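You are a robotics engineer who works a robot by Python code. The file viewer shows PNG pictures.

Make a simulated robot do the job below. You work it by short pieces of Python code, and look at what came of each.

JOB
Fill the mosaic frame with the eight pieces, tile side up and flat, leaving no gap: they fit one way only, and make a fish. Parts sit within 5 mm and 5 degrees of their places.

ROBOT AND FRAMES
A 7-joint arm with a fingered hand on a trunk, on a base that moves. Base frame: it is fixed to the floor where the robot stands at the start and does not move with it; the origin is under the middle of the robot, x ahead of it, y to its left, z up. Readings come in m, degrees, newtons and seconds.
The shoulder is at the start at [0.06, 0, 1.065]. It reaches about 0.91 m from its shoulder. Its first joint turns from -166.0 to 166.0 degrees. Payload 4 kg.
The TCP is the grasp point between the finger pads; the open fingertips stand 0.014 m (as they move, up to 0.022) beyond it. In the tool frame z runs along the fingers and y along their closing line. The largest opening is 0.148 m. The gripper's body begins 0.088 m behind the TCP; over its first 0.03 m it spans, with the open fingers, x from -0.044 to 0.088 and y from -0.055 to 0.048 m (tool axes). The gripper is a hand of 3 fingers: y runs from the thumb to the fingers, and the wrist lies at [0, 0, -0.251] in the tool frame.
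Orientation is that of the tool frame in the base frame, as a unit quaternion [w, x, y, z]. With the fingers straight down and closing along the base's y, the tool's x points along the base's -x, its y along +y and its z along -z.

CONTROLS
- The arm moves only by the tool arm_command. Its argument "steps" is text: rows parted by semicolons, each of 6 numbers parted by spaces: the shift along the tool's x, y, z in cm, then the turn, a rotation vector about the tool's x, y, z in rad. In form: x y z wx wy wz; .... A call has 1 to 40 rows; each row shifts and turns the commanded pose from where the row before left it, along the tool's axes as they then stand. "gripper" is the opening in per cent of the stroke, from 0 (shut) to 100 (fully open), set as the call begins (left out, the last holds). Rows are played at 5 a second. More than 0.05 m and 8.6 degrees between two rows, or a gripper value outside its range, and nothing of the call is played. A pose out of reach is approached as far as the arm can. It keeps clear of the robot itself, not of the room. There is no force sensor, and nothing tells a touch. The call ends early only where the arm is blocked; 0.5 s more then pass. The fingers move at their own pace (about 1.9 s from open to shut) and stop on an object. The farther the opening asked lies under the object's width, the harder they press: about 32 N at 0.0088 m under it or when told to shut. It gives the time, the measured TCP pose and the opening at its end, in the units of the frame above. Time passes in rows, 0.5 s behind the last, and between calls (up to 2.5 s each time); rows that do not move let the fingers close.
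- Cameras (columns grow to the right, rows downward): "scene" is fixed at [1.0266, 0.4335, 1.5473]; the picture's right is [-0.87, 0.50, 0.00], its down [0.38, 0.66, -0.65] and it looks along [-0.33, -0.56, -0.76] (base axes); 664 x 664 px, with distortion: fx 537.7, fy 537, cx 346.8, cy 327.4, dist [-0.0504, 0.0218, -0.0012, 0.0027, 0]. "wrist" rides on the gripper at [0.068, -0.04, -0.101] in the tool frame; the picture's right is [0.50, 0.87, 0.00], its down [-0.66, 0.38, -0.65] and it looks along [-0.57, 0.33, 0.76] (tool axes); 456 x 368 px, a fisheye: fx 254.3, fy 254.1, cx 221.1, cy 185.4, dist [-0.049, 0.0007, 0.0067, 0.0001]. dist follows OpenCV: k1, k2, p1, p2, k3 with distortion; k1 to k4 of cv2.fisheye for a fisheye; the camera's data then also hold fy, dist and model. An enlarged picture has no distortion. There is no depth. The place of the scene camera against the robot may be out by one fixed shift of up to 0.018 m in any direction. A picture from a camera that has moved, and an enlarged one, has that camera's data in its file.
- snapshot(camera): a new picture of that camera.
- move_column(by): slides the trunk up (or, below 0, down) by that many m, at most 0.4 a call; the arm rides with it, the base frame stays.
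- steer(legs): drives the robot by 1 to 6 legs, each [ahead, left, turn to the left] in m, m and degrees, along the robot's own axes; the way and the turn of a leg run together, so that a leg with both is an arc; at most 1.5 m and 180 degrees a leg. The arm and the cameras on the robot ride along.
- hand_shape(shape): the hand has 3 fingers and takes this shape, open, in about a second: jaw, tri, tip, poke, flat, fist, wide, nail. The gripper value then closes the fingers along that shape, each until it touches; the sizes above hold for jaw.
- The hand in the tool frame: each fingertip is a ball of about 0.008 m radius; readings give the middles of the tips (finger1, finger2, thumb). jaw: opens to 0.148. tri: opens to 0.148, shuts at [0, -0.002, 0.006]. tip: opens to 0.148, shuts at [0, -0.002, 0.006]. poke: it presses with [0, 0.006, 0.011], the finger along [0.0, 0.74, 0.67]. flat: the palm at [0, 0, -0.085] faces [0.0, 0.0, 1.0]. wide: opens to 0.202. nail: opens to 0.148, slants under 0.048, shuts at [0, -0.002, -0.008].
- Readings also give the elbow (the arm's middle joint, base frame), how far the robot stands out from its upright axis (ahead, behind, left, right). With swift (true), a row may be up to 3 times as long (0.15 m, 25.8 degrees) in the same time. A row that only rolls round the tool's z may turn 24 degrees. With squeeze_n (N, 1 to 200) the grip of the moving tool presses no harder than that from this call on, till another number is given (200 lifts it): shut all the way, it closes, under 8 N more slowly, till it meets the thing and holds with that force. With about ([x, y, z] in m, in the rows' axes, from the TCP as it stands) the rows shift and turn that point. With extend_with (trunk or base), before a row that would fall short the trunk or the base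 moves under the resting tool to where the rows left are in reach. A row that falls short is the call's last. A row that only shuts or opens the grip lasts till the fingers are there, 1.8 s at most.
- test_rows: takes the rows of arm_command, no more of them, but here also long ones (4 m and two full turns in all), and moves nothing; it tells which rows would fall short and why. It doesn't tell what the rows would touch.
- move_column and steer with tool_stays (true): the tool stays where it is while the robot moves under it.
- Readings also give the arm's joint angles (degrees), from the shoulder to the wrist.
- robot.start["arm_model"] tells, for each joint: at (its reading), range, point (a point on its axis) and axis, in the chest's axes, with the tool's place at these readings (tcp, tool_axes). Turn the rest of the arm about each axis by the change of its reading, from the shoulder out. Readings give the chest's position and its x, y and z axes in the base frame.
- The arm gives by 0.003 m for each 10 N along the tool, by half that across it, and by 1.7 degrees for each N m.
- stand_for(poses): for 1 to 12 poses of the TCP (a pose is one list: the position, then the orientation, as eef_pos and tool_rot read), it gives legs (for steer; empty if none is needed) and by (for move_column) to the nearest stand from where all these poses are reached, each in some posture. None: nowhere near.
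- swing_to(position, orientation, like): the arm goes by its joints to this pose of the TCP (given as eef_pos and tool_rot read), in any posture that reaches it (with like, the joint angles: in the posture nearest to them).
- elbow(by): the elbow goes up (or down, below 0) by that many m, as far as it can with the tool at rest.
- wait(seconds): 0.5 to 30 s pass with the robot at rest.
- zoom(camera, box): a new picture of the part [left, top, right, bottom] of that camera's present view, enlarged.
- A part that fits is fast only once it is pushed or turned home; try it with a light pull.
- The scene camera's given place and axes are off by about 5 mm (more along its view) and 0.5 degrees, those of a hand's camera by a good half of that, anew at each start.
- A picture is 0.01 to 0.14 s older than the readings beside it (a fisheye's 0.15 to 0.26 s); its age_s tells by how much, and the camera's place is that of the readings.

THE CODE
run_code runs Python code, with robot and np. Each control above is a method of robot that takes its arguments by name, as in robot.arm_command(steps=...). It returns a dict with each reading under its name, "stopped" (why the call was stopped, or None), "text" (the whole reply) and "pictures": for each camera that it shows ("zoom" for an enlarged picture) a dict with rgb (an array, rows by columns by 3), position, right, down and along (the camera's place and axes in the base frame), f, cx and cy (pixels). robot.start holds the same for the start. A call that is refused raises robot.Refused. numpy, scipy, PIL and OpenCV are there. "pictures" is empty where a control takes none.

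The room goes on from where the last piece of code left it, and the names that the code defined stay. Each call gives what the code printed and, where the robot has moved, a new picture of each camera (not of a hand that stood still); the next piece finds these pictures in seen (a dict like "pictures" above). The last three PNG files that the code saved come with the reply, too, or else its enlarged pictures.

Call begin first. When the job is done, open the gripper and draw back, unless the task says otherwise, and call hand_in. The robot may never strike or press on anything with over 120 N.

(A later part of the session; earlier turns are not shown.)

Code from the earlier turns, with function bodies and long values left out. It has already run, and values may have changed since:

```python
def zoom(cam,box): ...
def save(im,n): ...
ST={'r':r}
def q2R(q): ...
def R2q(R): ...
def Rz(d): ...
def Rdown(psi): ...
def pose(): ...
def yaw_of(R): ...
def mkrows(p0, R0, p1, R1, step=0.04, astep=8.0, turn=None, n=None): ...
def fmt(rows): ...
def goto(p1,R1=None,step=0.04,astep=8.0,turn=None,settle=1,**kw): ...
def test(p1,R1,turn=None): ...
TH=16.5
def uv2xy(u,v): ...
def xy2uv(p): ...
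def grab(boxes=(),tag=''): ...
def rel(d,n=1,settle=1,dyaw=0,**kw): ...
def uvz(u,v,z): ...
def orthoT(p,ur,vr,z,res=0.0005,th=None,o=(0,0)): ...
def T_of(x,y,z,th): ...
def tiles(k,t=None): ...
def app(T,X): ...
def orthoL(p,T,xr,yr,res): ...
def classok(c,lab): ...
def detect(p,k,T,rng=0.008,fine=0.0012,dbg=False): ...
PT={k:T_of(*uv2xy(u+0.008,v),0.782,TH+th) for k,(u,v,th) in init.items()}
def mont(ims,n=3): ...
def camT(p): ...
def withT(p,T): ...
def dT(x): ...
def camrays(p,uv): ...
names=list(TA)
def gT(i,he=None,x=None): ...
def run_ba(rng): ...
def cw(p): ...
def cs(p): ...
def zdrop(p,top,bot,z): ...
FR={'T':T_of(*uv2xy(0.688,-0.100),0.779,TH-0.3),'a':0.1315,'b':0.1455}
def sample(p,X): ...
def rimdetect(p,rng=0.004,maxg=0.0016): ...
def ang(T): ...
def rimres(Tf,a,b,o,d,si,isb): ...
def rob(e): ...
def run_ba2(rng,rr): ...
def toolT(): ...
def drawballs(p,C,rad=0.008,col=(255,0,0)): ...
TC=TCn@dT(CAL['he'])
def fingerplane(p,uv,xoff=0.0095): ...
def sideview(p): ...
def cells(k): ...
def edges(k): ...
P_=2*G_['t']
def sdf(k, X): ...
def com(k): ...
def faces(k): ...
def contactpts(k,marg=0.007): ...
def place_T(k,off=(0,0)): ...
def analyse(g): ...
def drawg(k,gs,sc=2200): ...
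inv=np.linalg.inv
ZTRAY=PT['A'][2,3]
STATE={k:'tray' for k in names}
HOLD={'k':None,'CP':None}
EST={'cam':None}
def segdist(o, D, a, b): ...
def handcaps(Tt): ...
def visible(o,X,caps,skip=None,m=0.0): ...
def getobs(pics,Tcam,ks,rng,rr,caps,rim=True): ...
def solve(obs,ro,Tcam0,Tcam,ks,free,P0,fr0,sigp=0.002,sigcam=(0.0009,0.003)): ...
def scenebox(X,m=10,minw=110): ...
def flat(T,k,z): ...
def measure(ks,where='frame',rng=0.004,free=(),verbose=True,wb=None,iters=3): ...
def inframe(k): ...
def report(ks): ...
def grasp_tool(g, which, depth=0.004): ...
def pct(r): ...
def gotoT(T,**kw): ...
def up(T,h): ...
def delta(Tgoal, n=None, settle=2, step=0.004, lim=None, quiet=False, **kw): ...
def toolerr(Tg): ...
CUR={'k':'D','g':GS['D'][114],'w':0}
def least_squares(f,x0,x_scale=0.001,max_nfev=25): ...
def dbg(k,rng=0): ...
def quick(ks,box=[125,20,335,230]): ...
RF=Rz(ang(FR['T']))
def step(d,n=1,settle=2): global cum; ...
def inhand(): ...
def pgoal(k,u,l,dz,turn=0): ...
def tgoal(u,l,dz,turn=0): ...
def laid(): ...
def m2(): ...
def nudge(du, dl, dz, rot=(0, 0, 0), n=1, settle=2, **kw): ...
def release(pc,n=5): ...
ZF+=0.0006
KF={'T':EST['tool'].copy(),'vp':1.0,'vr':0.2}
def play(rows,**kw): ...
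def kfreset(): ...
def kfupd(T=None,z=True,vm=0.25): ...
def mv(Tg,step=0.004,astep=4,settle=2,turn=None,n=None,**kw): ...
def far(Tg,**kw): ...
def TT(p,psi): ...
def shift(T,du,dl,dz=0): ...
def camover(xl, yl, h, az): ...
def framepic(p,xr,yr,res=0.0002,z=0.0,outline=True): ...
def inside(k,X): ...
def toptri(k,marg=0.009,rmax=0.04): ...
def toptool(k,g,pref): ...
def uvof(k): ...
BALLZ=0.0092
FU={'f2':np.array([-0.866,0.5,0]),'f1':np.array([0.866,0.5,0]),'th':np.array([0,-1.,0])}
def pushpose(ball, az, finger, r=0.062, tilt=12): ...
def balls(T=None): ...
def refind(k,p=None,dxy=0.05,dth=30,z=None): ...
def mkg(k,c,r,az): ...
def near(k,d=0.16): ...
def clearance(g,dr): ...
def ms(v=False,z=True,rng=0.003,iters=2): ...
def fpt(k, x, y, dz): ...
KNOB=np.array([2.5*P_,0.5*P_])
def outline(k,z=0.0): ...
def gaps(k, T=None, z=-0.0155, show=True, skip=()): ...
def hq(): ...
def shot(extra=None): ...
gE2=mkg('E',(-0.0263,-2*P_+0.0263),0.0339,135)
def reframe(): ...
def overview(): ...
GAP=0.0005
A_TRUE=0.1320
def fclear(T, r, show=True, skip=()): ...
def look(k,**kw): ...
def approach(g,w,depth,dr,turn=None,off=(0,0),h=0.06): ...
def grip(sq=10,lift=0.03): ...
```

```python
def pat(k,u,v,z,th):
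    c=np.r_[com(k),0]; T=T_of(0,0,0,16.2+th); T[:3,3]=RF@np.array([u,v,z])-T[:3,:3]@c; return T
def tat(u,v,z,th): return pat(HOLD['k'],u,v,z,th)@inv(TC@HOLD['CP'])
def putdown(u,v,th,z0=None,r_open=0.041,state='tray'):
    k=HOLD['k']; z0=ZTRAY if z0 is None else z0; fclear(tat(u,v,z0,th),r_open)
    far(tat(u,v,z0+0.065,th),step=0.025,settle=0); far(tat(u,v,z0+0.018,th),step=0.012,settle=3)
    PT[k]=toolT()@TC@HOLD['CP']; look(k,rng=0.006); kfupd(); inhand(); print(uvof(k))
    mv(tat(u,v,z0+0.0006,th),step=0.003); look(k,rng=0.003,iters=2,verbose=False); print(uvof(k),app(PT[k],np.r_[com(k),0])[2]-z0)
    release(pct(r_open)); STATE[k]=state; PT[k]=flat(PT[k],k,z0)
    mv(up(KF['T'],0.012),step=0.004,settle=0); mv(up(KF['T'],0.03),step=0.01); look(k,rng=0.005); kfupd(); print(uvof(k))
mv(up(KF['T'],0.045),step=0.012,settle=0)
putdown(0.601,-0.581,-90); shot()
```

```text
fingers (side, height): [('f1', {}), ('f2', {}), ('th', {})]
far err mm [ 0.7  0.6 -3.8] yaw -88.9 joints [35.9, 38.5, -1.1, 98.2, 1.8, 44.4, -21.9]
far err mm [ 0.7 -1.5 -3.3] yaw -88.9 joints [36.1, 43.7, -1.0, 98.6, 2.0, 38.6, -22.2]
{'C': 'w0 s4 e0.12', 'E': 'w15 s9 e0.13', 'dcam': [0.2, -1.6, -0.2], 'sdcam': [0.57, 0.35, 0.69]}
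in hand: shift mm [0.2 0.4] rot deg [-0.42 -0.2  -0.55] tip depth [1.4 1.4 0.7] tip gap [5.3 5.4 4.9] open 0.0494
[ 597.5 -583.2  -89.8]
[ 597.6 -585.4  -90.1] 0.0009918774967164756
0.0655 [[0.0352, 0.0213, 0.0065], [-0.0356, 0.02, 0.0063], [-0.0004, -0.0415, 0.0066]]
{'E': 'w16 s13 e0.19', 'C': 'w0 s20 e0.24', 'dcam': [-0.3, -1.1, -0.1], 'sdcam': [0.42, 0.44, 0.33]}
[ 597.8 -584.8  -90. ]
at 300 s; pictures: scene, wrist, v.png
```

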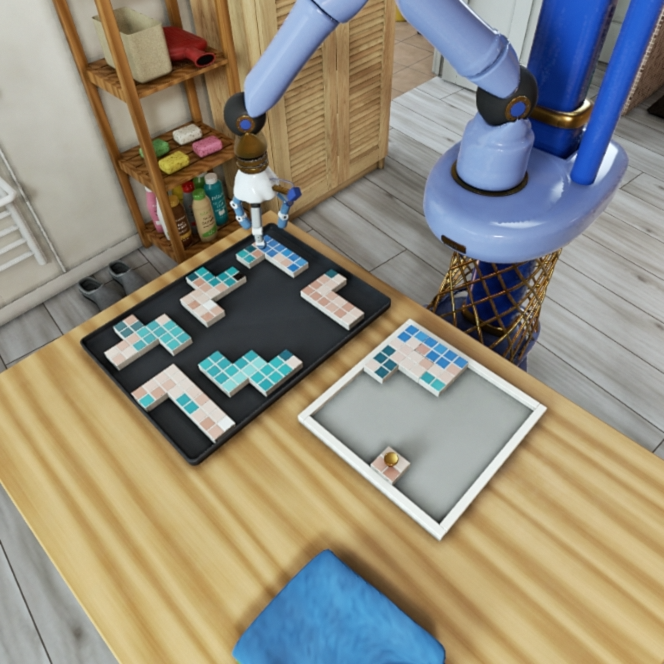

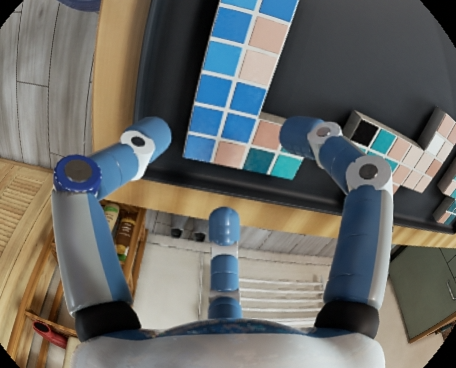

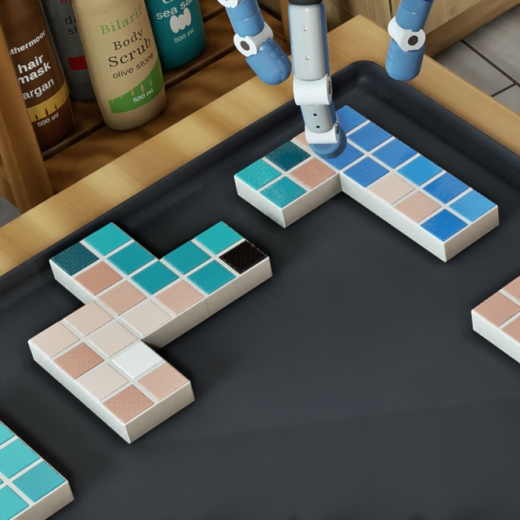

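```python
far(TT(uvz(0.55,-0.62,0.92),-88),settle=0)
r=robot.steer(legs=[[0,-0.135,0]]); ST['r']=r; kfreset(); print(r['stopped'],r['robot x, y, heading'],xy2uv(r['robot x, y, heading'][:2]),r['stands out'])
T=TT([0,0,0],TH+90-30); T[:3,3]=uvz(0.45,-0.76,1.0)-(T@TC)[:3,3]; print(test(T[:3,3],T[:3,:3],turn=160)[:200])
T=TT([0,0,0],TH-90-30); T[:3,3]=uvz(0.45,-0.22,1.0)-(T@TC)[:3,3]; print(test(T[:3,3],T[:3,:3])[:200])
far(T,settle=3); zz=zoom('wrist',[130,0,320,190]); pc=cw(zz); print(xy2uv(pc['position']),pc['position'][2])
v0=xy2uv(pc['position'])[1]
ims=[]
for z in (0.0,0.76):
    im=orthoT(pc,(0.30,0.60),(v0-0.6,v0),z,0.001)
    for u in (0.40,0.45,0.50): im[int((0.6-u)*1000),::4]=(255,0,0)
    ims.append(im)
shot(mont([zz['rgb'],np.vstack(ims)],2))
```

```text
far err mm [ 0.8 -1.2  1.4] yaw -88.4 joints [38.6, 26.1, -2.0, 103.7, 1.1, 50.0, -25.5]
None [0.2683, -0.4131, 17.4] [ 0.1399246  -0.47228975] [0.466, 0.354, 0.307, 0.368]
every row is in reach
fingertips at the last pose, as now bent (base frame): [[0.593, -0.55, 0.891], [0.611, -0.482, 0.891], [0.662, -0.531, 0.891]]
every row is in reach
fingertips at the last pose, as now bent (base frame): [[0.547, -0.134, 0.891], [0.53, -0.202, 0.891], [0.479, -0.154, 0.891]]
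far err mm [-3.2 -0.8 -2.1] yaw -103.3 joints [-14.4, 9.0, 19.9, 137.0, -5.4, 34.9, 69.0]
[ 0.44828655 -0.21878848] 0.9966806856896049
at 307 s; pictures: scene, wrist, v.png
```

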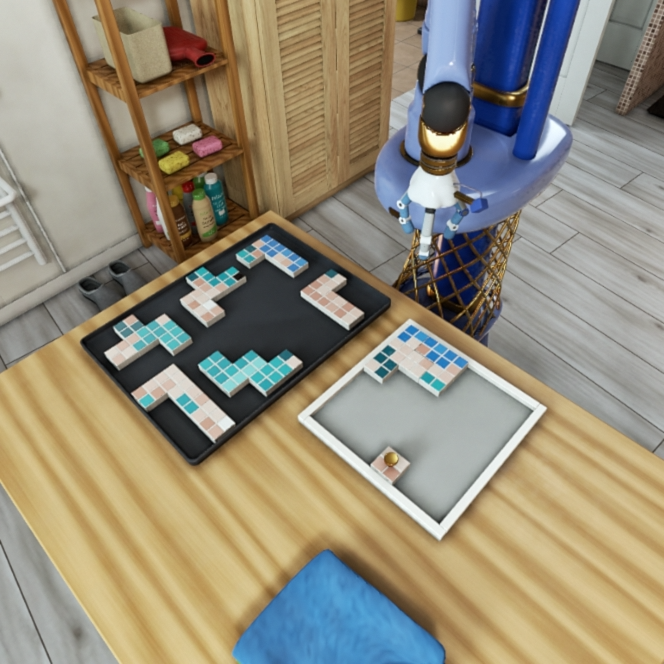

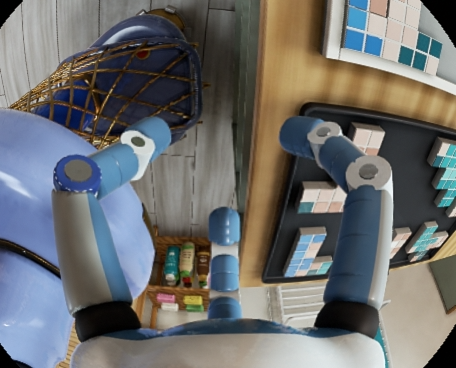

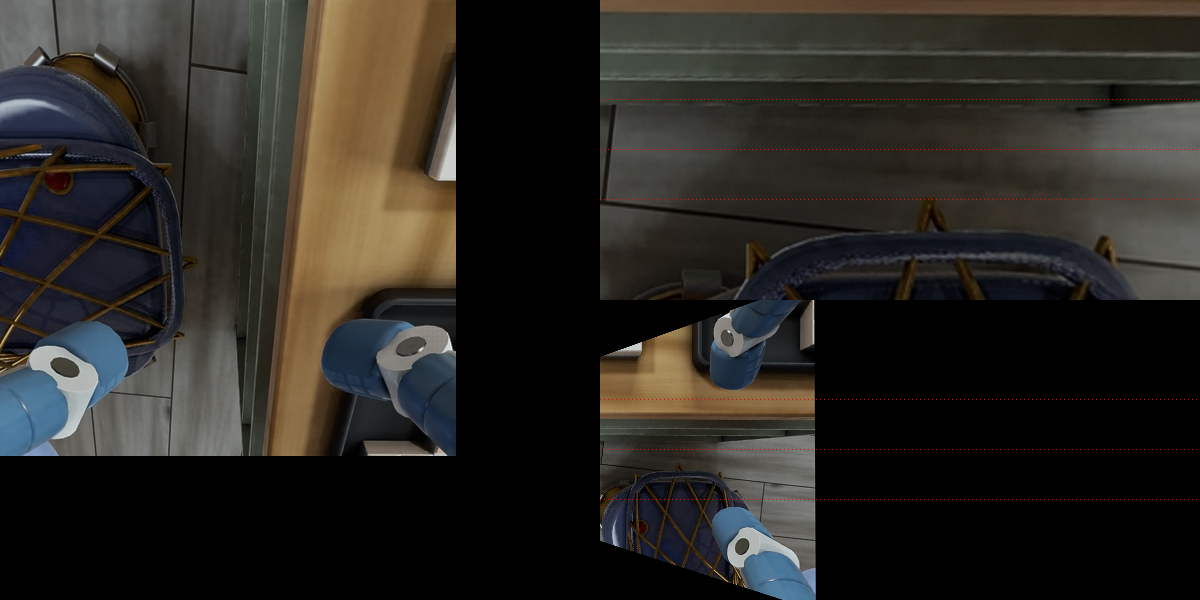

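```python
far(TT(uvz(0.60,-0.40,0.92),-103),settle=0)
def drive(a,l,t=0):
    r=robot.steer(legs=[[a,l,t]]); ST['r']=r; kfreset(); b=xy2uv(r['robot x, y, heading'][:2]); print(r['stopped'],b.round(4),r['robot x, y, heading'][2],r['stands out']); return b
b=drive(0.045,0); 
if 0.203-b[0]>0.006: b=drive(0.203-b[0],0)
gB=mkg('B',(-0.0752,-0.112),0.0378,0); gA=mkg('A',(-1.5*P_,-0.0752),0.0378,90); gC=mkg('C',(-1.5*P_,-0.0752),0.0378,90)
print(sdf('B',gB['Q']),sdf('A',gA['Q']),com('B'),com('A'))
for g in (gB,gA):
    for w in range(3):
        T=PT[g['k']]@grasp_tool(g,w,0.003); print(g['k'],w,xy2uv(T[:3,3]).round(3),round(yaw_of(T[:3,:3])),test(T[:3,3],T[:3,:3])[:90])
```

```text
far err mm [2.  1.8 0.5] yaw -103.2 joints [0.9, 20.0, 11.8, 114.2, -5.6, 46.2, 44.6]
None [ 0.1884 -0.469 ] 17.3 [0.532, 0.337, 0.308, 0.311]
None [ 0.1984 -0.4706] 17.4 [0.531, 0.324, 0.308, 0.311]
[0.0069275 0.006945  0.006945 ] [0.0069275 0.006945  0.006945 ] [-0.05697575 -0.10080325] [-0.07450675 -0.06574125]
B 0 [ 0.924 -0.431] -14 every row is in reach
fingertips at the last pose, as now bent (base frame): [[0.979, -0.1
B 1 [ 0.924 -0.431] 106 every row is in reach
fingertips at the last pose, as now bent (base frame): [[0.998, -0.1
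B 2 [ 0.924 -0.431] -134 every row is in reach
fingertips at the last pose, as now bent (base frame): [[1.048, -0.1
A 0 [ 0.92  -0.595] 76 would fall short: row 9 (row 9: the arm is stretched; short by 0.006 m and 3.0 degrees; no
A 1 [ 0.92  -0.595] -164 would fall short: row 4 (row 4: the arm is stretched; short by 0.008 m and 1.0 degrees; no
A 2 [ 0.92  -0.595] -44 would fall short: row 4 (row 4: the arm is stretched; short by 0.008 m and 1.0 degrees; no
at 311 s; pictures: scene, wrist
```

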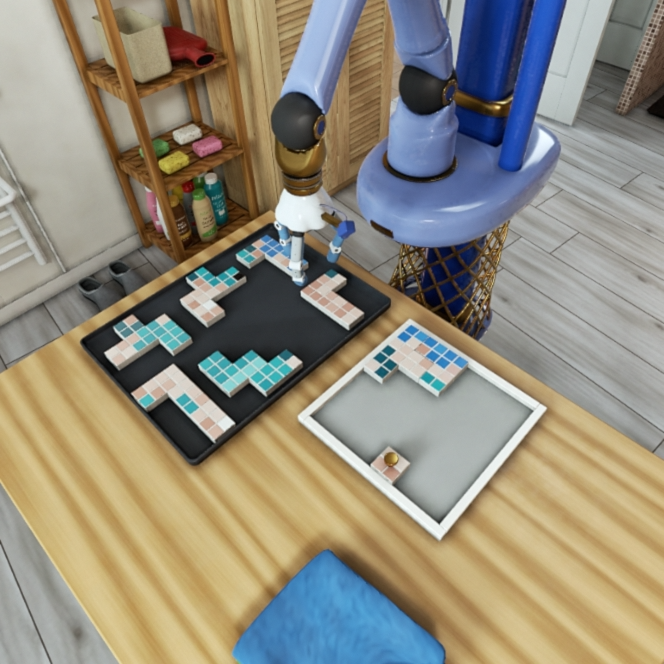

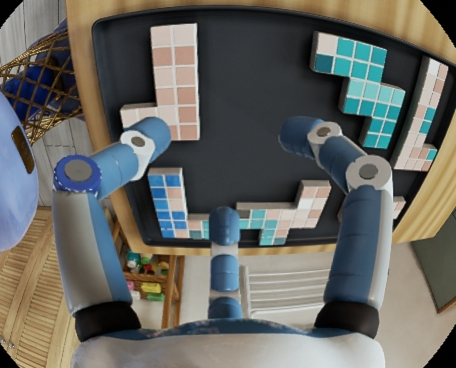

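```python
b=drive(0.009,0.012)
approach(gB,0,0.0022,0.008,h=0.05); print(ST['r']['joint angles']); shot()
```

```text
None [ 0.2077 -0.4605] 17.4 [0.531, 0.32, 0.308, 0.301]
   fingers (side, height): [('f1', {'B': (10.9, -13.4)}), ('f2', {'B': (14.9, -13.4)}), ('th', {'B': (10.9, -13.4)})]
far err mm [ 0.5  1.6 -0.1] yaw -13.8 joints [5.2, 73.8, 25.1, 32.6, -24.8, 76.3, -50.5]
far err mm [ 1.6 -0.3  0.2] yaw -13.8 joints [5.2, 76.4, 24.5, 33.3, -24.9, 73.1, -50.3]
{'B': 'w26 s9 e0.21', 'H': 'w16 s14 e0.12', 'dcam': [0.5, -2.0, -0.5], 'sdcam': [0.29, 0.28, 0.16]}
tool-goal mm [-0.44  1.48 -0.09] deg [ 0.04 -0.26 -0.02]
tool-goal mm [-0.29  0.1   0.67] deg [ 0.04 -0.25 -0.04]
tool-goal mm [0.44 0.67 0.  ] deg [ 0.07 -0.3  -0.01]
[4.9, 78.6, 24.2, 31.7, -25.0, 72.3, -50.6]
at 319 s; pictures: scene, wrist, v.png
```

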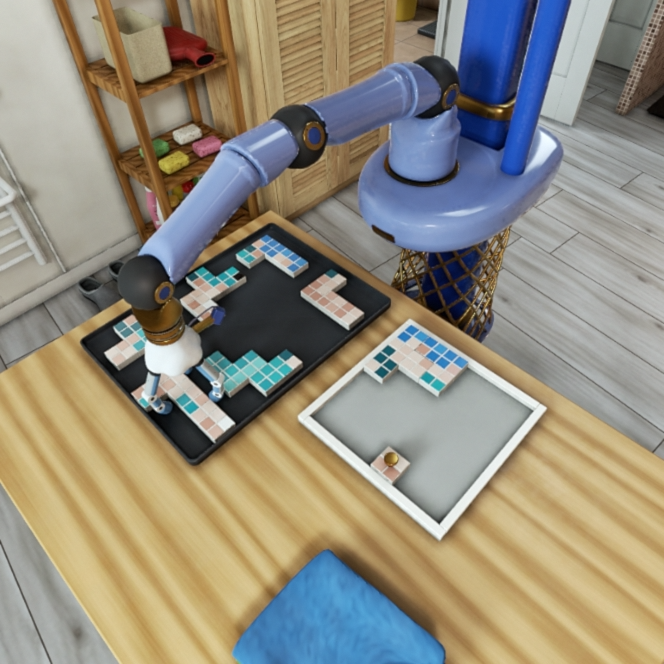

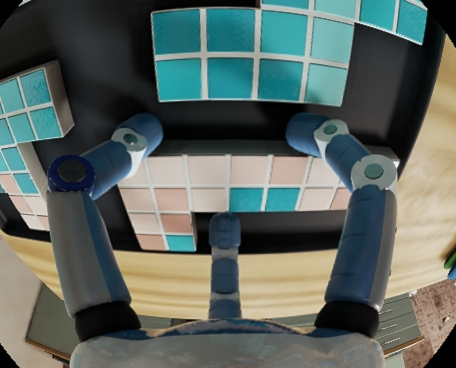

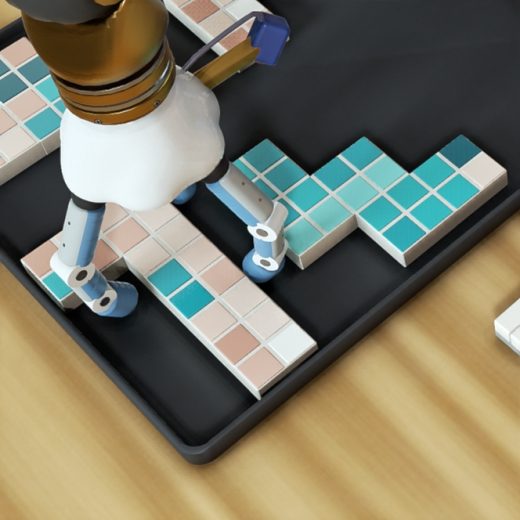

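```python
grip(7,lift=0.028); print(ST['r']['fingertips']); shot()
```

```text
0.0518 [[0.0238, 0.0108, 0.0044], [-0.0341, 0.0193, 0.0063], [0.0007, -0.0319, 0.0048]]
in hand: shift mm [-2.8 -0.2] rot deg [0.35 0.3  0.24] tip depth [1.3 2.9 1.8] tip gap [5.7 6.  6.8] open 0.0518
{'H': 'w14 s2 e0.11', 'B': 'w16 s9 e0.16', 'dcam': [0.1, -1.0, 0.1], 'sdcam': [0.35, 0.35, 0.3]}
in hand: shift mm [-2.9 -0.3] rot deg [ 0.44  1.12 -0.13] tip depth [3.  2.4 2. ] tip gap [6.4 6.  7. ] open 0.0517
height 0.027112494087941807
[[0.0245, 0.0102, 0.0057], [-0.0341, 0.0193, 0.0063], [0.0007, -0.0319, 0.0048]]
at 324 s; pictures: scene, wrist, v.png
```

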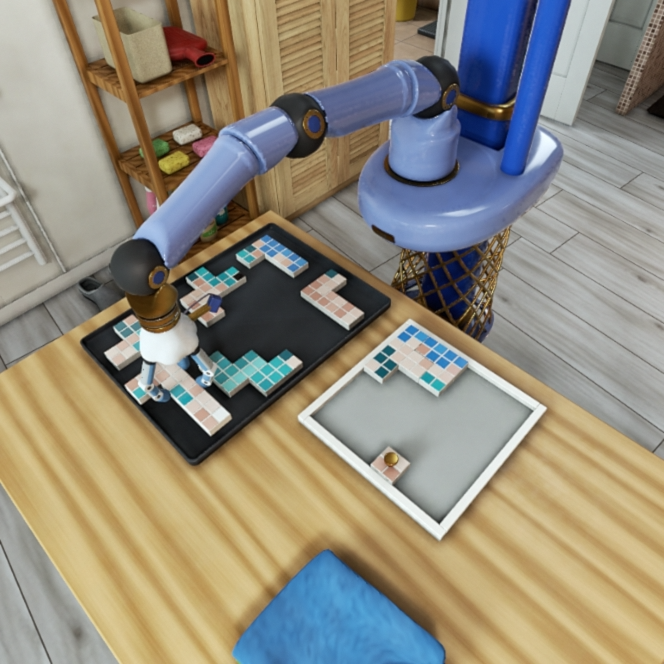

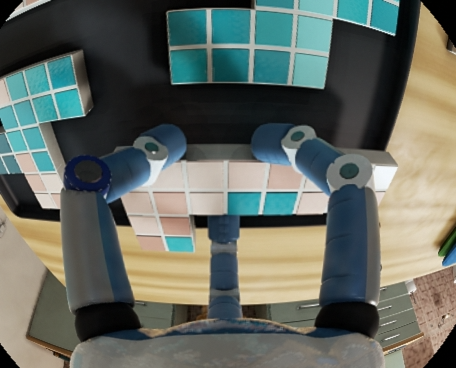

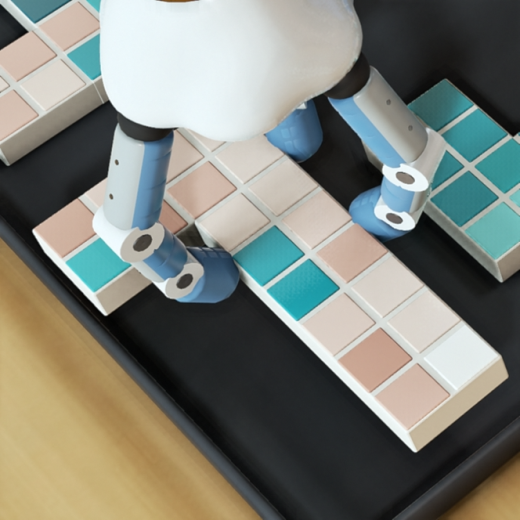

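```python
mv(shift(KF['T'],-25,0,45),step=0.012,settle=0)
print(test(tgoal(-34,-28,65)[:3,3],tgoal(-34,-28,65)[:3,:3])[:60]); fclear(tgoal(-34,-28,0.5),0.046)
far(tgoal(-34,-28,65),step=0.025,settle=0); far(tgoal(-34,-28,22),step=0.012,settle=3)
ms(True,rng=0.006,iters=3); inhand(); gaps('B'); fclear(tgoal(-34,-28,0.5),0.046); shot()
```

```text
every row is in reach
fingertips at the last pose, as now be
   fingers (side, height): [('f1', {'rim': (15.8, -8.8)}), ('f2', {}), ('th', {'rim': (15.6, -8.6)})]
far err mm [1.5 0.9 2. ] yaw -103.8 joints [-45.8, 51.0, 7.1, 72.4, -7.0, 58.0, 85.3]
far err mm [-0.6  0.8  2.3] yaw -103.6 joints [-46.1, 54.7, 6.6, 73.3, -7.2, 53.4, 85.4]
{'G': 'w5 s16 e0.22', 'D': 'w0 s13 e0.34', 'B': 'w15 s16 e0.19', 'rim': 'w[0, 11, 48, 0] s116 e0.05', 'dcam': [0.1, -1.1, -0.6], 'sdcam': [0.37, 0.37, 0.34]}
B up -33.71 left -26.33 turn 0.09 | dz 24.73 tilt 0.41 -0.31
in hand: shift mm [-3.3 -0.9] rot deg [ 0.08  1.63 -0.4 ] tip depth [1.7 2.4 1.9] tip gap [6.  5.7 7.2] open 0.051
   gaps {'up': (10, ''), 'down': (10, ''), 'left': (10, ''), 'right': (10, '')}
   fingers (side, height): [('f1', {}), ('f2', {}), ('th', {'rim': (15.4, -8.4)})]
at 331 s; pictures: scene, wrist, v.png
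```

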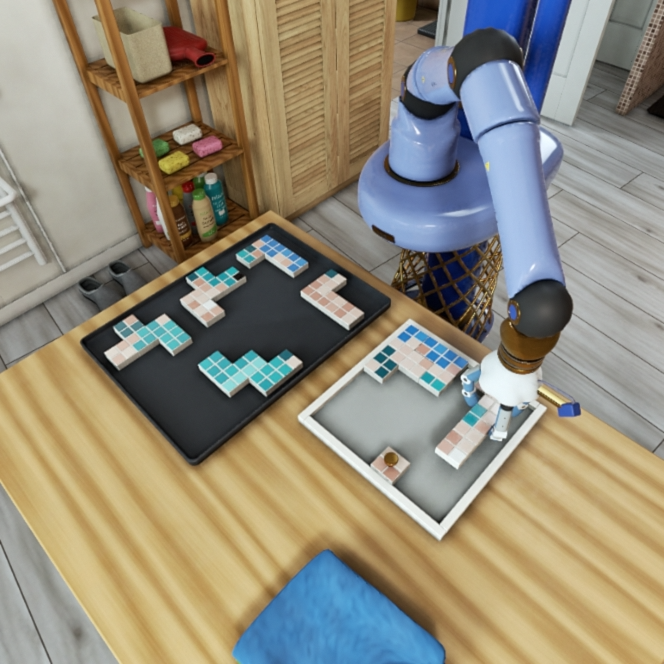

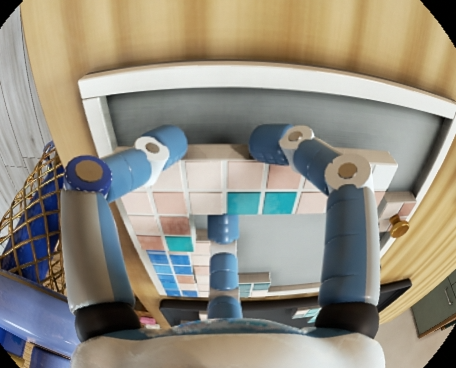

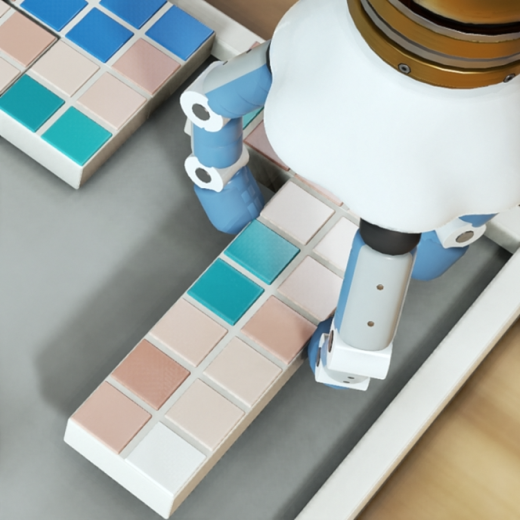

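```python
mv(tgoal(-38,-26,13),step=0.004,settle=1); ms(); gaps('B')
mv(tgoal(-39,-26,1.2),step=0.003); ms(z=False); gaps('B'); fclear(EST['tool'],0.044)
release(pct(0.044),7); mv(up(KF['T'],0.012),step=0.004,settle=0); mv(up(KF['T'],0.02),step=0.01)
measure(laid(),free=['B'],rng=0.006); kfupd(); report(laid())
def push_prep(k,xc,yc,az,finger,stand=0.013,dz=-0.002,r=0.07,tilt=10,turn=None):
    # contact point (m from the frame's top left corner, in the piece's nominal place); the finger stands on side az (frame deg)
    b=fpt(k,xc,yc,dz)+Rz(ang(FR['T'])+az)[:,0]*stand; Tp=pushpose(b,ang(FR['T'])+az,finger,r=r,tilt=tilt); fclear(Tp,r)
    CUR.update(Tp=Tp,az=az,pk=k,r=r,finger=finger)
    if abs(yaw_of(KF['T'][:3,:3]@Tp[:3,:3].T@Rdown(0)))>15 or np.linalg.norm((KF['T'][:3,3]-Tp[:3,3])[:2])>0.05:
        if KF['T'][2,3]<ZF+0.055: mv(up(KF['T'],ZF+0.06-KF['T'][2,3]),step=0.015,settle=0)
        far(up(Tp,0.045),gripper=pct(r),settle=1,turn=turn)
    else: far(up(Tp,0.032),gripper=pct(r),settle=4,step=0.01)
    far(up(Tp,0.018),step=0.01,settle=2); measure(laid(),rng=0.004); kfupd(); toolerr(up(Tp,0.018))
    mv(Tp,step=0.004); measure(laid(),rng=0.003,iters=2,verbose=False); kfupd(); toolerr(Tp); print('tip to piece',tipgap())
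def tipgap():
    b=app(EST['tool'],FU[CUR['finger']]*CUR['r']+[0,0,BALLZ]); return round(1000*float(sdf(CUR['pk'],app(inv(PT[CUR['pk']]),b))),2)
def push(du,dl,pu=None,pl=None,step=0.003,also=(),rng=0.005):
    # move the finger by (du,dl) mm; the piece is expected to move by (pu,pl)
    k=CUR['pk']; mv(shift(KF['T'],du,dl),step=step)
    for j in (k,)+tuple(also): PT[j]=shift(PT[j],du if pu is None else pu,dl if pl is None else pl)
    measure(laid(),rng=rng,verbose=False); report([k]+list(also)); gaps(k,z=0); print('tip to piece',tipgap(),'frame',xy2uv(FR['T'][:2,3]).round(4),round(ang(FR['T']),2))
def push_end(h=0.035):
    d=Rz(CUR['az'])[:,0]*3; mv(shift(KF['T'],d[0],d[1]),settle=0); mv(up(KF['T'],h),step=0.009); measure(laid(),rng=0.003); kfupd(); report(laid())
push_prep('B',5*P_-0.0745,P_,-90,'f2'); shot()
```

```text
B up -37.00 left -25.28 turn 0.43 | dz 12.75 tilt 0.11 0.17
   gaps {'up': (10, ''), 'down': (7.6, 'rim'), 'left': (10, ''), 'right': (10, '')}
B up -39.62 left -26.87 turn -0.58 | dz 1.45 tilt 0.48 -0.01
   gaps {'up': (10, ''), 'down': (4.7, 'rim'), 'left': (10, ''), 'right': (10, '')}
   fingers (side, height): [('f1', {}), ('f2', {}), ('th', {'rim': (15.0, -7.3)})]
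0.0721 [[0.0375, 0.0214, 0.0051], [-0.0384, 0.0226, 0.0062], [0.0, -0.0442, 0.0061]]
{'B': 'w18 s17 e0.20', 'G': 'w8 s13 e0.24', 'D': 'w0 s14 e0.35', 'rim': 'w[0, 25, 46, 0] s125 e0.07', 'dcam': [0.1, 0.4, -1.0], 'sdcam': [0.42, 0.38, 0.33]}
B up -39.46 left -27.31 turn -0.48 | dz 0.09 tilt 0.42 0.12
G up -0.91 left -1.79 turn 0.05 | dz -0.00 tilt -0.00 0.00
D up -0.54 left -1.05 turn 0.04 | dz 0.00 tilt 0.00 0.00
   fingers (side, height): [('f1', {'rim': (5.2, 13.6)}), ('f2', {'B': (13.5, -10.1)}), ('th', {'rim': (5.3, 13.6)})]
far err mm [-0.1 -0.3  1.1] yaw -103.7 joints [-41.3, 49.9, 11.0, 79.6, -2.8, 43.7, 80.5]
far err mm [-0.  -0.1 -0. ] yaw -103.6 joints [-41.3, 51.4, 10.8, 79.4, -2.9, 42.3, 80.3]
{'B': 'w29 s16 e0.19', 'G': 'w9 s23 e0.18', 'D': 'w0 s30 e0.34', 'rim': 'w[0, 25, 55, 0] s124 e0.06', 'dcam': [0.4, 1.3, 0.2], 'sdcam': [0.4, 0.28, 0.21]}
tool-goal mm [0.53 0.4  0.84] deg [-0.38  0.07  0.1 ]
tool-goal mm [-0.17 -0.39  0.34] deg [-0.34  0.14  0.07]
tip to piece 13.91
at 343 s; pictures: scene, wrist, v.png
```

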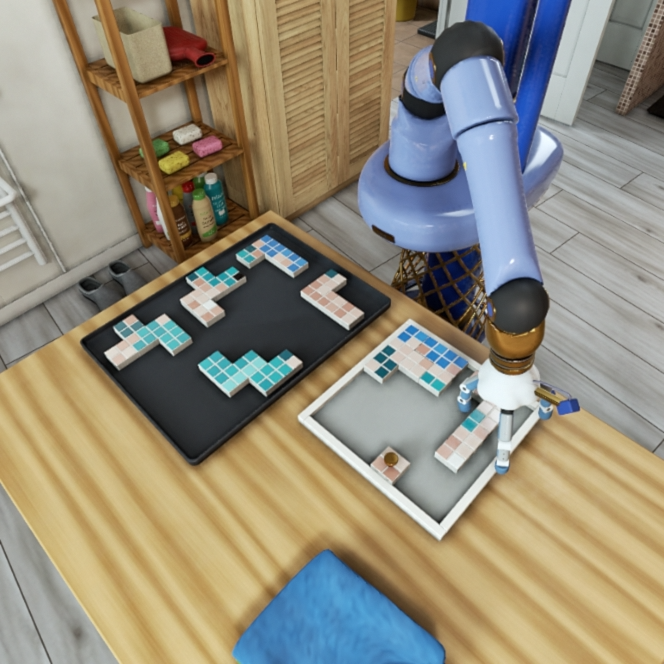

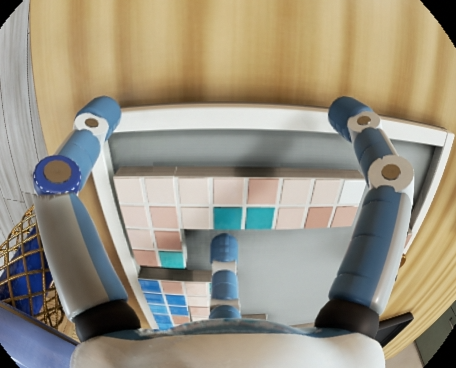

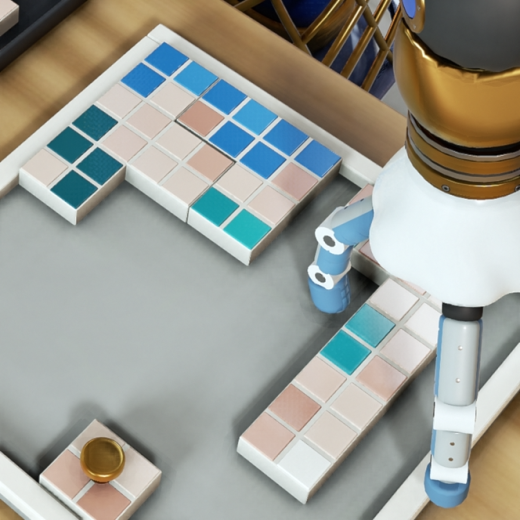

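```python
mv(shift(KF['T'],0,6),step=0.003,settle=0); push(-4,23); shot()
```

```text
B up -43.22 left -5.74 turn 2.03 | dz -0.00 tilt 0.00 0.00
   gaps {'up': (10, ''), 'down': (0.65, 'rim'), 'left': (3.3, 'rim'), 'right': (10, '')}
tip to piece 7.06 frame [ 0.6877 -0.1113] 16.49
at 346 s; pictures: scene, wrist, v.png
```

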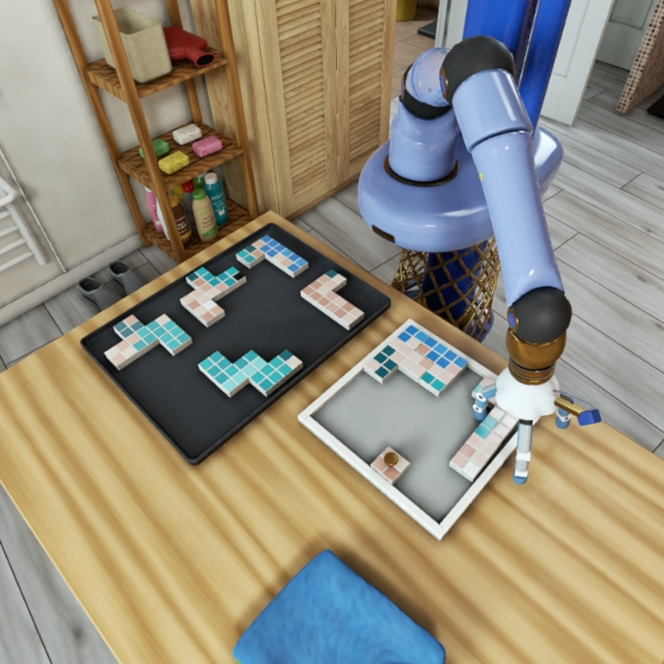

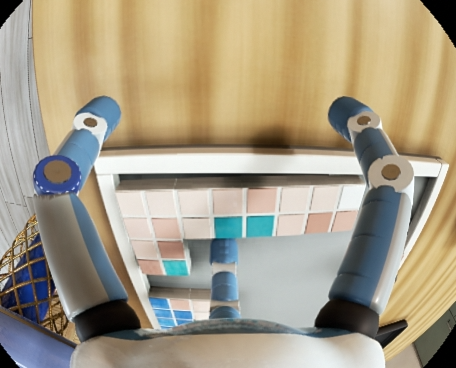

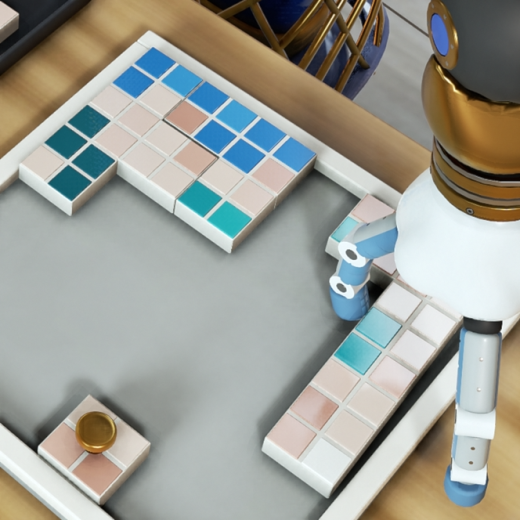

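```python
push(-1.3,6.9,step=0.0015)
if inframe('B')[1]<0.5: push(-0.3,1.3-inframe('B')[1],step=0.0015)
push_end(); shot(overview())
```

```text
B up -43.74 left 0.71 turn 0.53 | dz 0.00 tilt 0.00 0.00
   gaps {'up': (10, ''), 'down': (0.85, 'rim'), 'left': (-0.6, 'rim'), 'right': (10, '')}
tip to piece 7.11 frame [ 0.6877 -0.1113] 16.49
{'B': 'w34 s16 e0.19', 'G': 'w7 s24 e0.15', 'D': 'w0 s27 e0.29', 'rim': 'w[0, 32, 28, 0] s140 e0.10', 'dcam': [-0.0, 0.7, -0.2], 'sdcam': [0.43, 0.29, 0.25]}
B up -44.09 left 1.32 turn 0.15 | dz -0.00 tilt 0.00 0.00
G up -0.93 left -1.91 turn 0.06 | dz 0.00 tilt -0.00 0.00
D up -0.56 left -1.05 turn 0.10 | dz 0.00 tilt 0.00 0.00
at 349 s; pictures: scene, wrist, v.png
```

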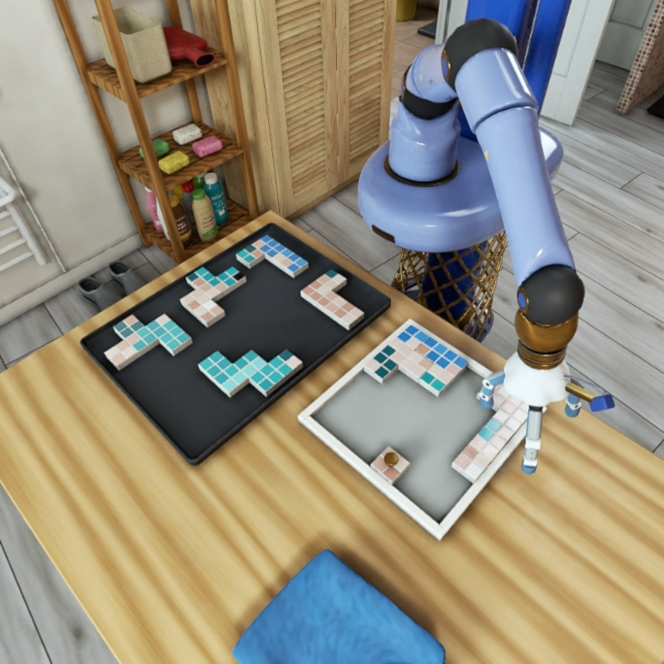

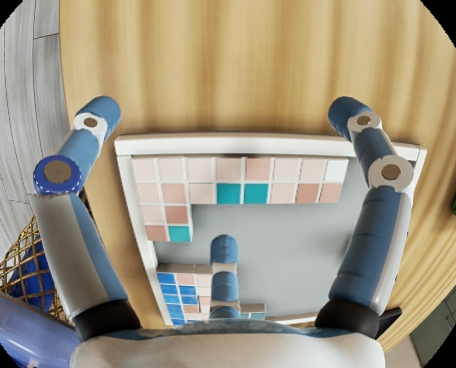

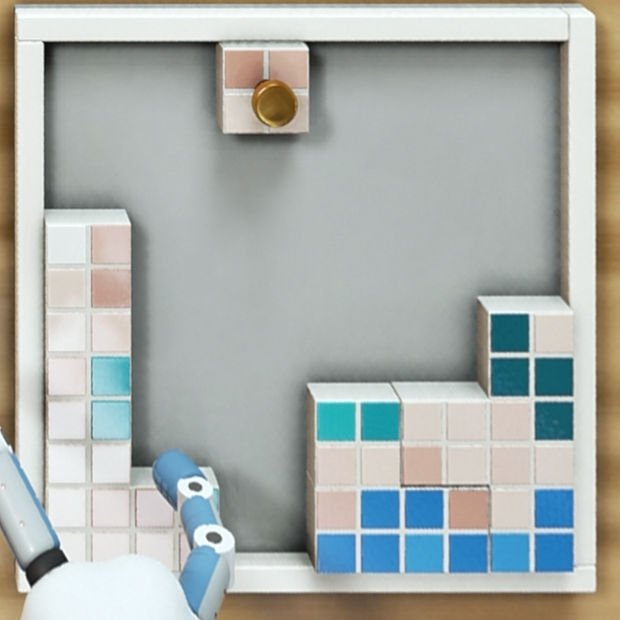

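```python
mv(up(KF['T'],0.05),step=0.02,settle=0); far(TT(uvz(0.66,-0.45,0.90),-100),settle=0)
b=drive(-0.02,0.10)
for w in range(3): print(w,yaw_of((PT['C']@grasp_tool(gC,w))[:3,:3]))
gC=mkg('C',(-1.5*P_,-0.0752),0.0378,90)
approach(gC,2,0.0015,0.008); print(ST['r']['joint angles']); shot()
```

```text
far err mm [ 2.2 -0.8 -1.3] yaw -100.1 joints [5.7, 20.3, 6.5, 118.7, -3.1, 41.3, 30.2]
None [ 0.187  -0.3582] 17.2 [0.526, 0.328, 0.326, 0.306]
0 75.49671609148362
1 -164.50328388848604
2 -44.50328389398912
   fingers (side, height): [('f1', {'C': (14.9, -12.7)}), ('f2', {'C': (10.9, -12.7)}), ('th', {'C': (10.9, -12.7)})]
far err mm [-0.7 -2.1  1.9] yaw -44.4 joints [36.6, 48.9, 14.5, 79.4, -13.4, 53.3, -47.1]
far err mm [ 2.2  0.2 -0.1] yaw -44.7 joints [35.7, 53.5, 13.3, 79.3, -14.2, 48.7, -46.3]
{'C': 'w30 s14 e0.16', 'A': 'w0 s19 e0.15', 'E': 'w3 s15 e0.33', 'dcam': [-0.6, -0.7, -0.6], 'sdcam': [0.32, 0.35, 0.18]}
tool-goal mm [0.91 0.93 0.52] deg [-0.13 -0.21 -0.04]
tool-goal mm [-1.46  0.15  0.07] deg [ 0.23  0.13 -0.07]
tool-goal mm [-0.81  0.14  0.76] deg [ 0.25  0.13 -0.02]
[35.7, 55.4, 13.1, 78.8, -14.4, 47.7, -46.5]
at 362 s; pictures: scene, wrist, v.png
```

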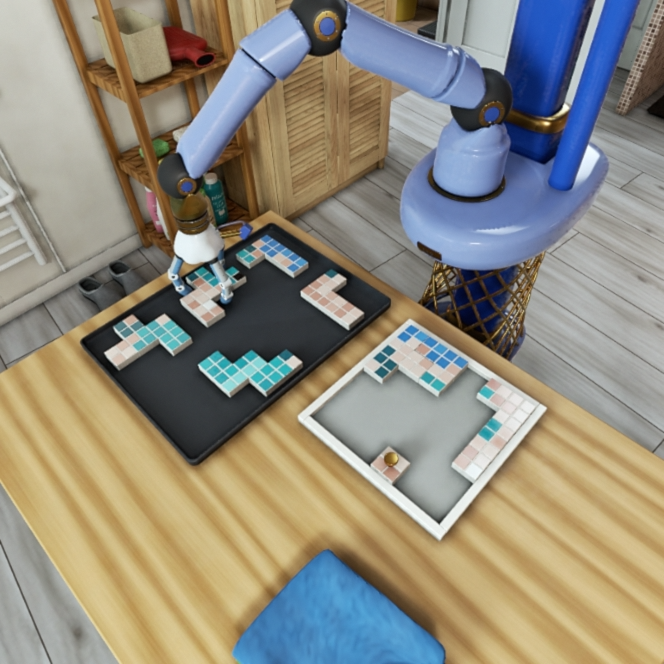

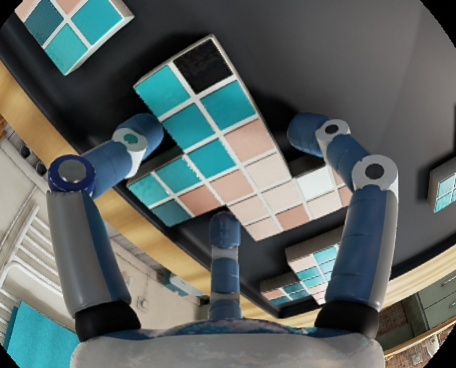

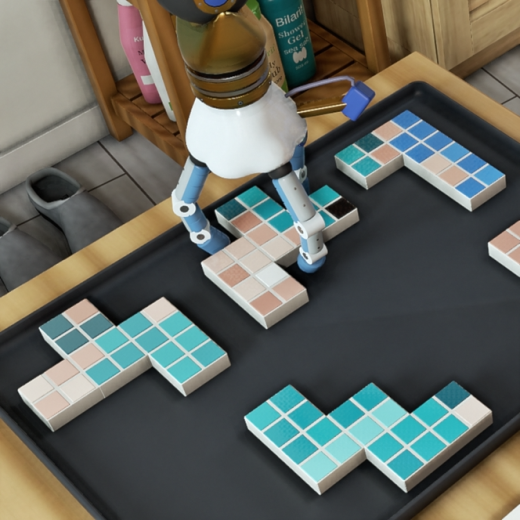

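```python
grip(10,lift=0.028); print(ST['r']['fingertips'])
if app(PT['C'],np.r_[com('C'),0])[2]-ZTRAY>0.022:
    mv(up(KF['T'],0.045),step=0.012,settle=0); fclear(tgoal(-50,-44.1,1),0.041); fclear(tgoal(-44,-26,1),0.042)
    far(tgoal(-50,-44.1,68),step=0.025,settle=0); far(tgoal(-52,-44.1,40),step=0.012,settle=3)
    ms(True,rng=0.006,iters=3); inhand(); gaps('C'); report(laid())
shot()
```

```text
0.0542 [[0.0333, 0.0172, 0.006], [-0.0276, 0.0133, 0.0052], [0.0004, -0.0343, 0.0048]]
in hand: shift mm [ 2.2 -0.6] rot deg [-0.06 -0.56 -0.33] tip depth [1.1 0.8 0.1] tip gap [5.  5.4 6.2] open 0.0542
{'A': 'w8 s1 e0.11', 'E': 'w3 s3 e0.15', 'C': 'w17 s12 e0.13', 'dcam': [0.4, -1.7, -0.7], 'sdcam': [0.42, 0.33, 0.22]}
in hand: shift mm [ 2.1 -0.3] rot deg [ 0.42 -1.02 -0.05] tip depth [1.  1.1 0.5] tip gap [5.3 5.2 6.5] open 0.054
height 0.027329358542428572
[[0.0322, 0.0199, 0.0063], [-0.0276, 0.0133, 0.0052], [0.0004, -0.0343, 0.0048]]
   fingers (side, height): [('f1', {}), ('f2', {}), ('th', {})]
   fingers (side, height): [('f1', {}), ('f2', {}), ('th', {})]
far err mm [ 0.5 -3.8 -2. ] yaw -43.2 joints [-16.3, 42.9, 16.4, 90.1, -13.5, 48.6, 8.0]
far err mm [ 0.4 -4.3 -1.8] yaw -43.2 joints [-17.0, 45.5, 15.5, 91.1, -14.2, 44.9, 8.7]
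{'B': 'w11 s12 e0.18', 'G': 'w9 s0 e0.14', 'D': 'w9 s6 e0.20', 'C': 'w15 s16 e0.14', 'rim': 'w[10, 1, 23, 10] s105 e0.09', 'dcam': [-0.2, -1.0, -0.1], 'sdcam': [0.21, 0.21, 0.12]}
C up -53.39 left -45.73 turn 0.88 | dz 38.06 tilt -0.04 0.11
in hand: shift mm [ 2.4 -0. ] rot deg [ 0.6  -0.87 -0.58] tip depth [0.8 0.9 1.6] tip gap [5.9 6.1 6. ] open 0.0538
   gaps {'up': (10, ''), 'down': (-3.5, 'G'), 'left': (4.15, 'B'), 'right': (-0.35, 'G')}
B up -43.90 left 1.37 turn 0.09 | dz -0.02 tilt 0.00 0.00
G up -0.72 left -1.89 turn 0.28 | dz 0.00 tilt -0.00 0.00
D up -0.41 left -0.98 turn 0.16 | dz -0.00 tilt -0.00 0.00
at 374 s; pictures: scene, wrist, v.png
```

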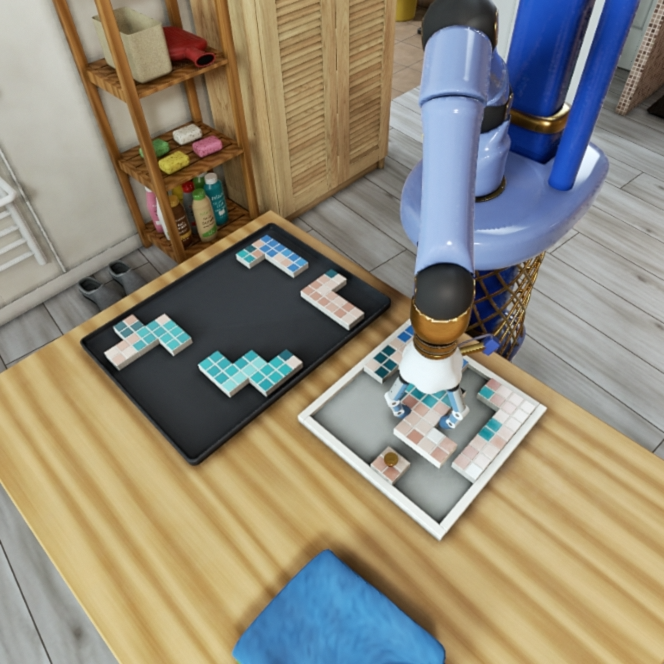

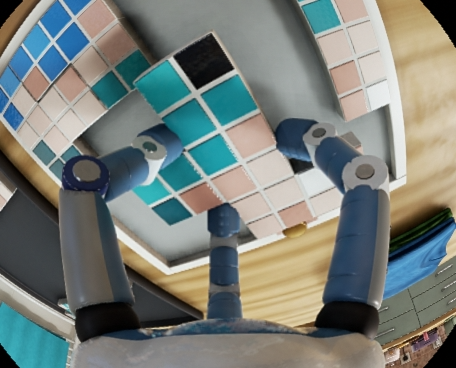

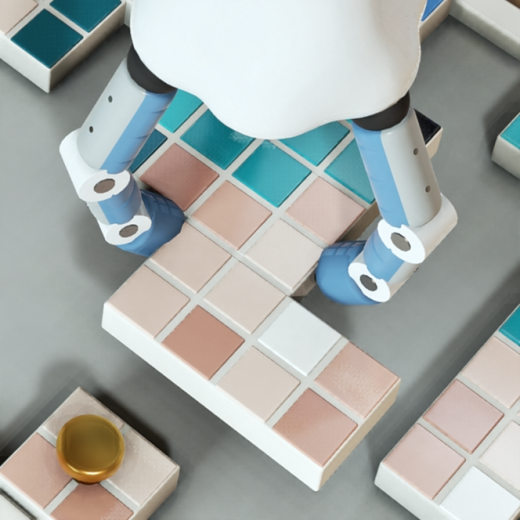

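```python
def centre(u,l,dz,need,turn=0,tries=5):
    k=HOLD['k']
    for i in range(tries):
        mv(tgoal(u,l,dz,turn),step=0.004); ms(); g=gaps(k); e=inframe(k)
        if min(v[0] for v in g.values())>=need and abs(e[3]-dz)<1.0 and max(abs(e[4]),abs(e[5]))<0.7: return True
    return False
if centre(-50,-44.1,18.5,1.6):
    mv(tgoal(-50,-44.1,11),step=0.002); ms(); gaps('C'); inhand()
    mv(tgoal(-49,-44.1,2.5),step=0.003); ms(); gaps('C'); inhand()
shot()
```

```text
C up -49.74 left -42.30 turn -0.13 | dz 20.05 tilt -0.20 0.30
   gaps {'up': (6.95, 'o'), 'down': (10, ''), 'left': (1.15, 'B'), 'right': (4.3, 'G')}
C up -50.18 left -43.01 turn -0.18 | dz 19.14 tilt 0.29 0.46
   gaps {'up': (7.45, 'o'), 'down': (10, ''), 'left': (1.7, 'B'), 'right': (3.9, 'G')}
C up -50.27 left -43.20 turn -0.26 | dz 11.14 tilt -0.15 0.15
   gaps {'up': (7.45, 'o'), 'down': (10, ''), 'left': (2.0, 'B'), 'right': (3.65, 'G')}
in hand: shift mm [2.2 0. ] rot deg [ 0.56 -0.43 -0.49] tip depth [1.  1.6 1.5] tip gap [6.  5.8 6.2] open 0.0539
C up -48.46 left -45.06 turn -0.18 | dz 3.17 tilt 0.08 -0.14
   gaps {'up': (5.55, 'o'), 'down': (10, ''), 'left': (3.8, 'B'), 'right': (1.75, 'G')}
in hand: shift mm [ 2.2 -0. ] rot deg [ 0.15 -0.36 -0.53] tip depth [1.1 1.6 1.6] tip gap [6.  5.9 5.9] open 0.0531
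at 379 s; pictures: scene, wrist, v.png
```

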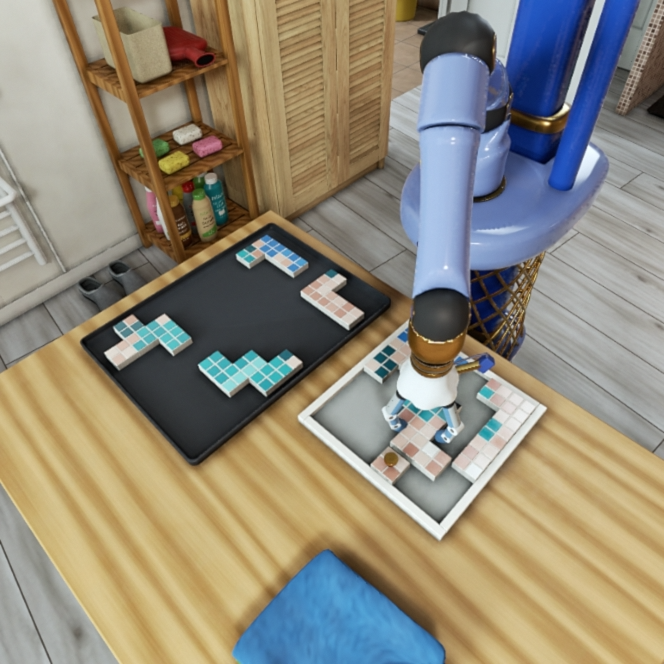

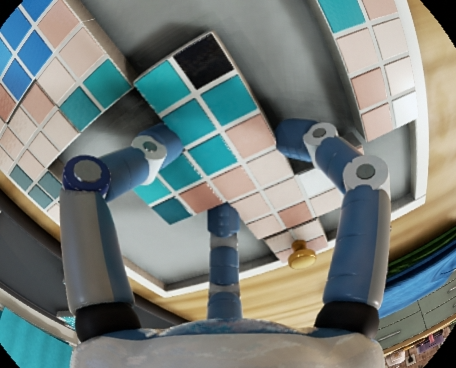

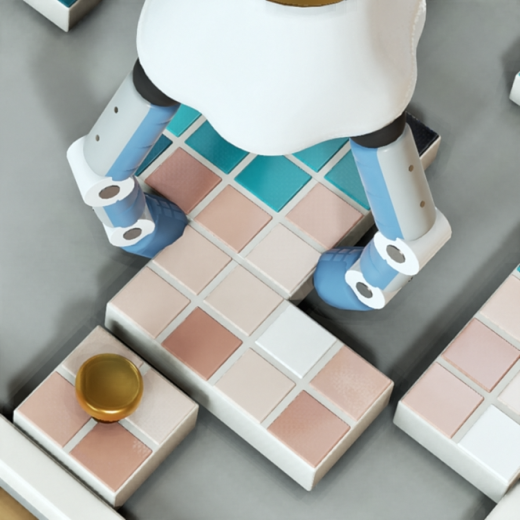

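```python
ok=False
for i in range(4):
    mv(tgoal(-43.8,-44.1,2.2,turn=-0.2),step=0.002); ms(); gaps('C')
    e=inframe('C')
    if -44.4<e[0]<-43.0 and e[2]<0.15: ok=True; break
if ok:
    mv(tgoal(-43.8,-38,2.2,turn=-0.2),step=0.0015); ms(); gaps('C'); inhand(); report(['B'])
shot()
```

```text
C up -44.53 left -44.42 turn -0.20 | dz 1.82 tilt 0.09 -0.31
   gaps {'up': (1.6, 'o'), 'down': (10, ''), 'left': (10, ''), 'right': (10, '')}
C up -44.22 left -44.05 turn -0.21 | dz 2.17 tilt 0.12 -0.40
   gaps {'up': (1.25, 'o'), 'down': (10, ''), 'left': (10, ''), 'right': (10, '')}
C up -43.35 left -37.48 turn -0.21 | dz 2.36 tilt -0.37 0.14
   gaps {'up': (0.55, 'o'), 'down': (1.75, 'B'), 'left': (10, ''), 'right': (10, '')}
in hand: shift mm [ 2.2 -0.1] rot deg [ 0.02 -0.43 -0.55] tip depth [1.  1.5 1.4] tip gap [6.1 5.9 6. ] open 0.0531
B up -43.88 left 1.39 turn 0.07 | dz -0.01 tilt -0.00 0.00
at 382 s; pictures: scene, wrist, v.png
```

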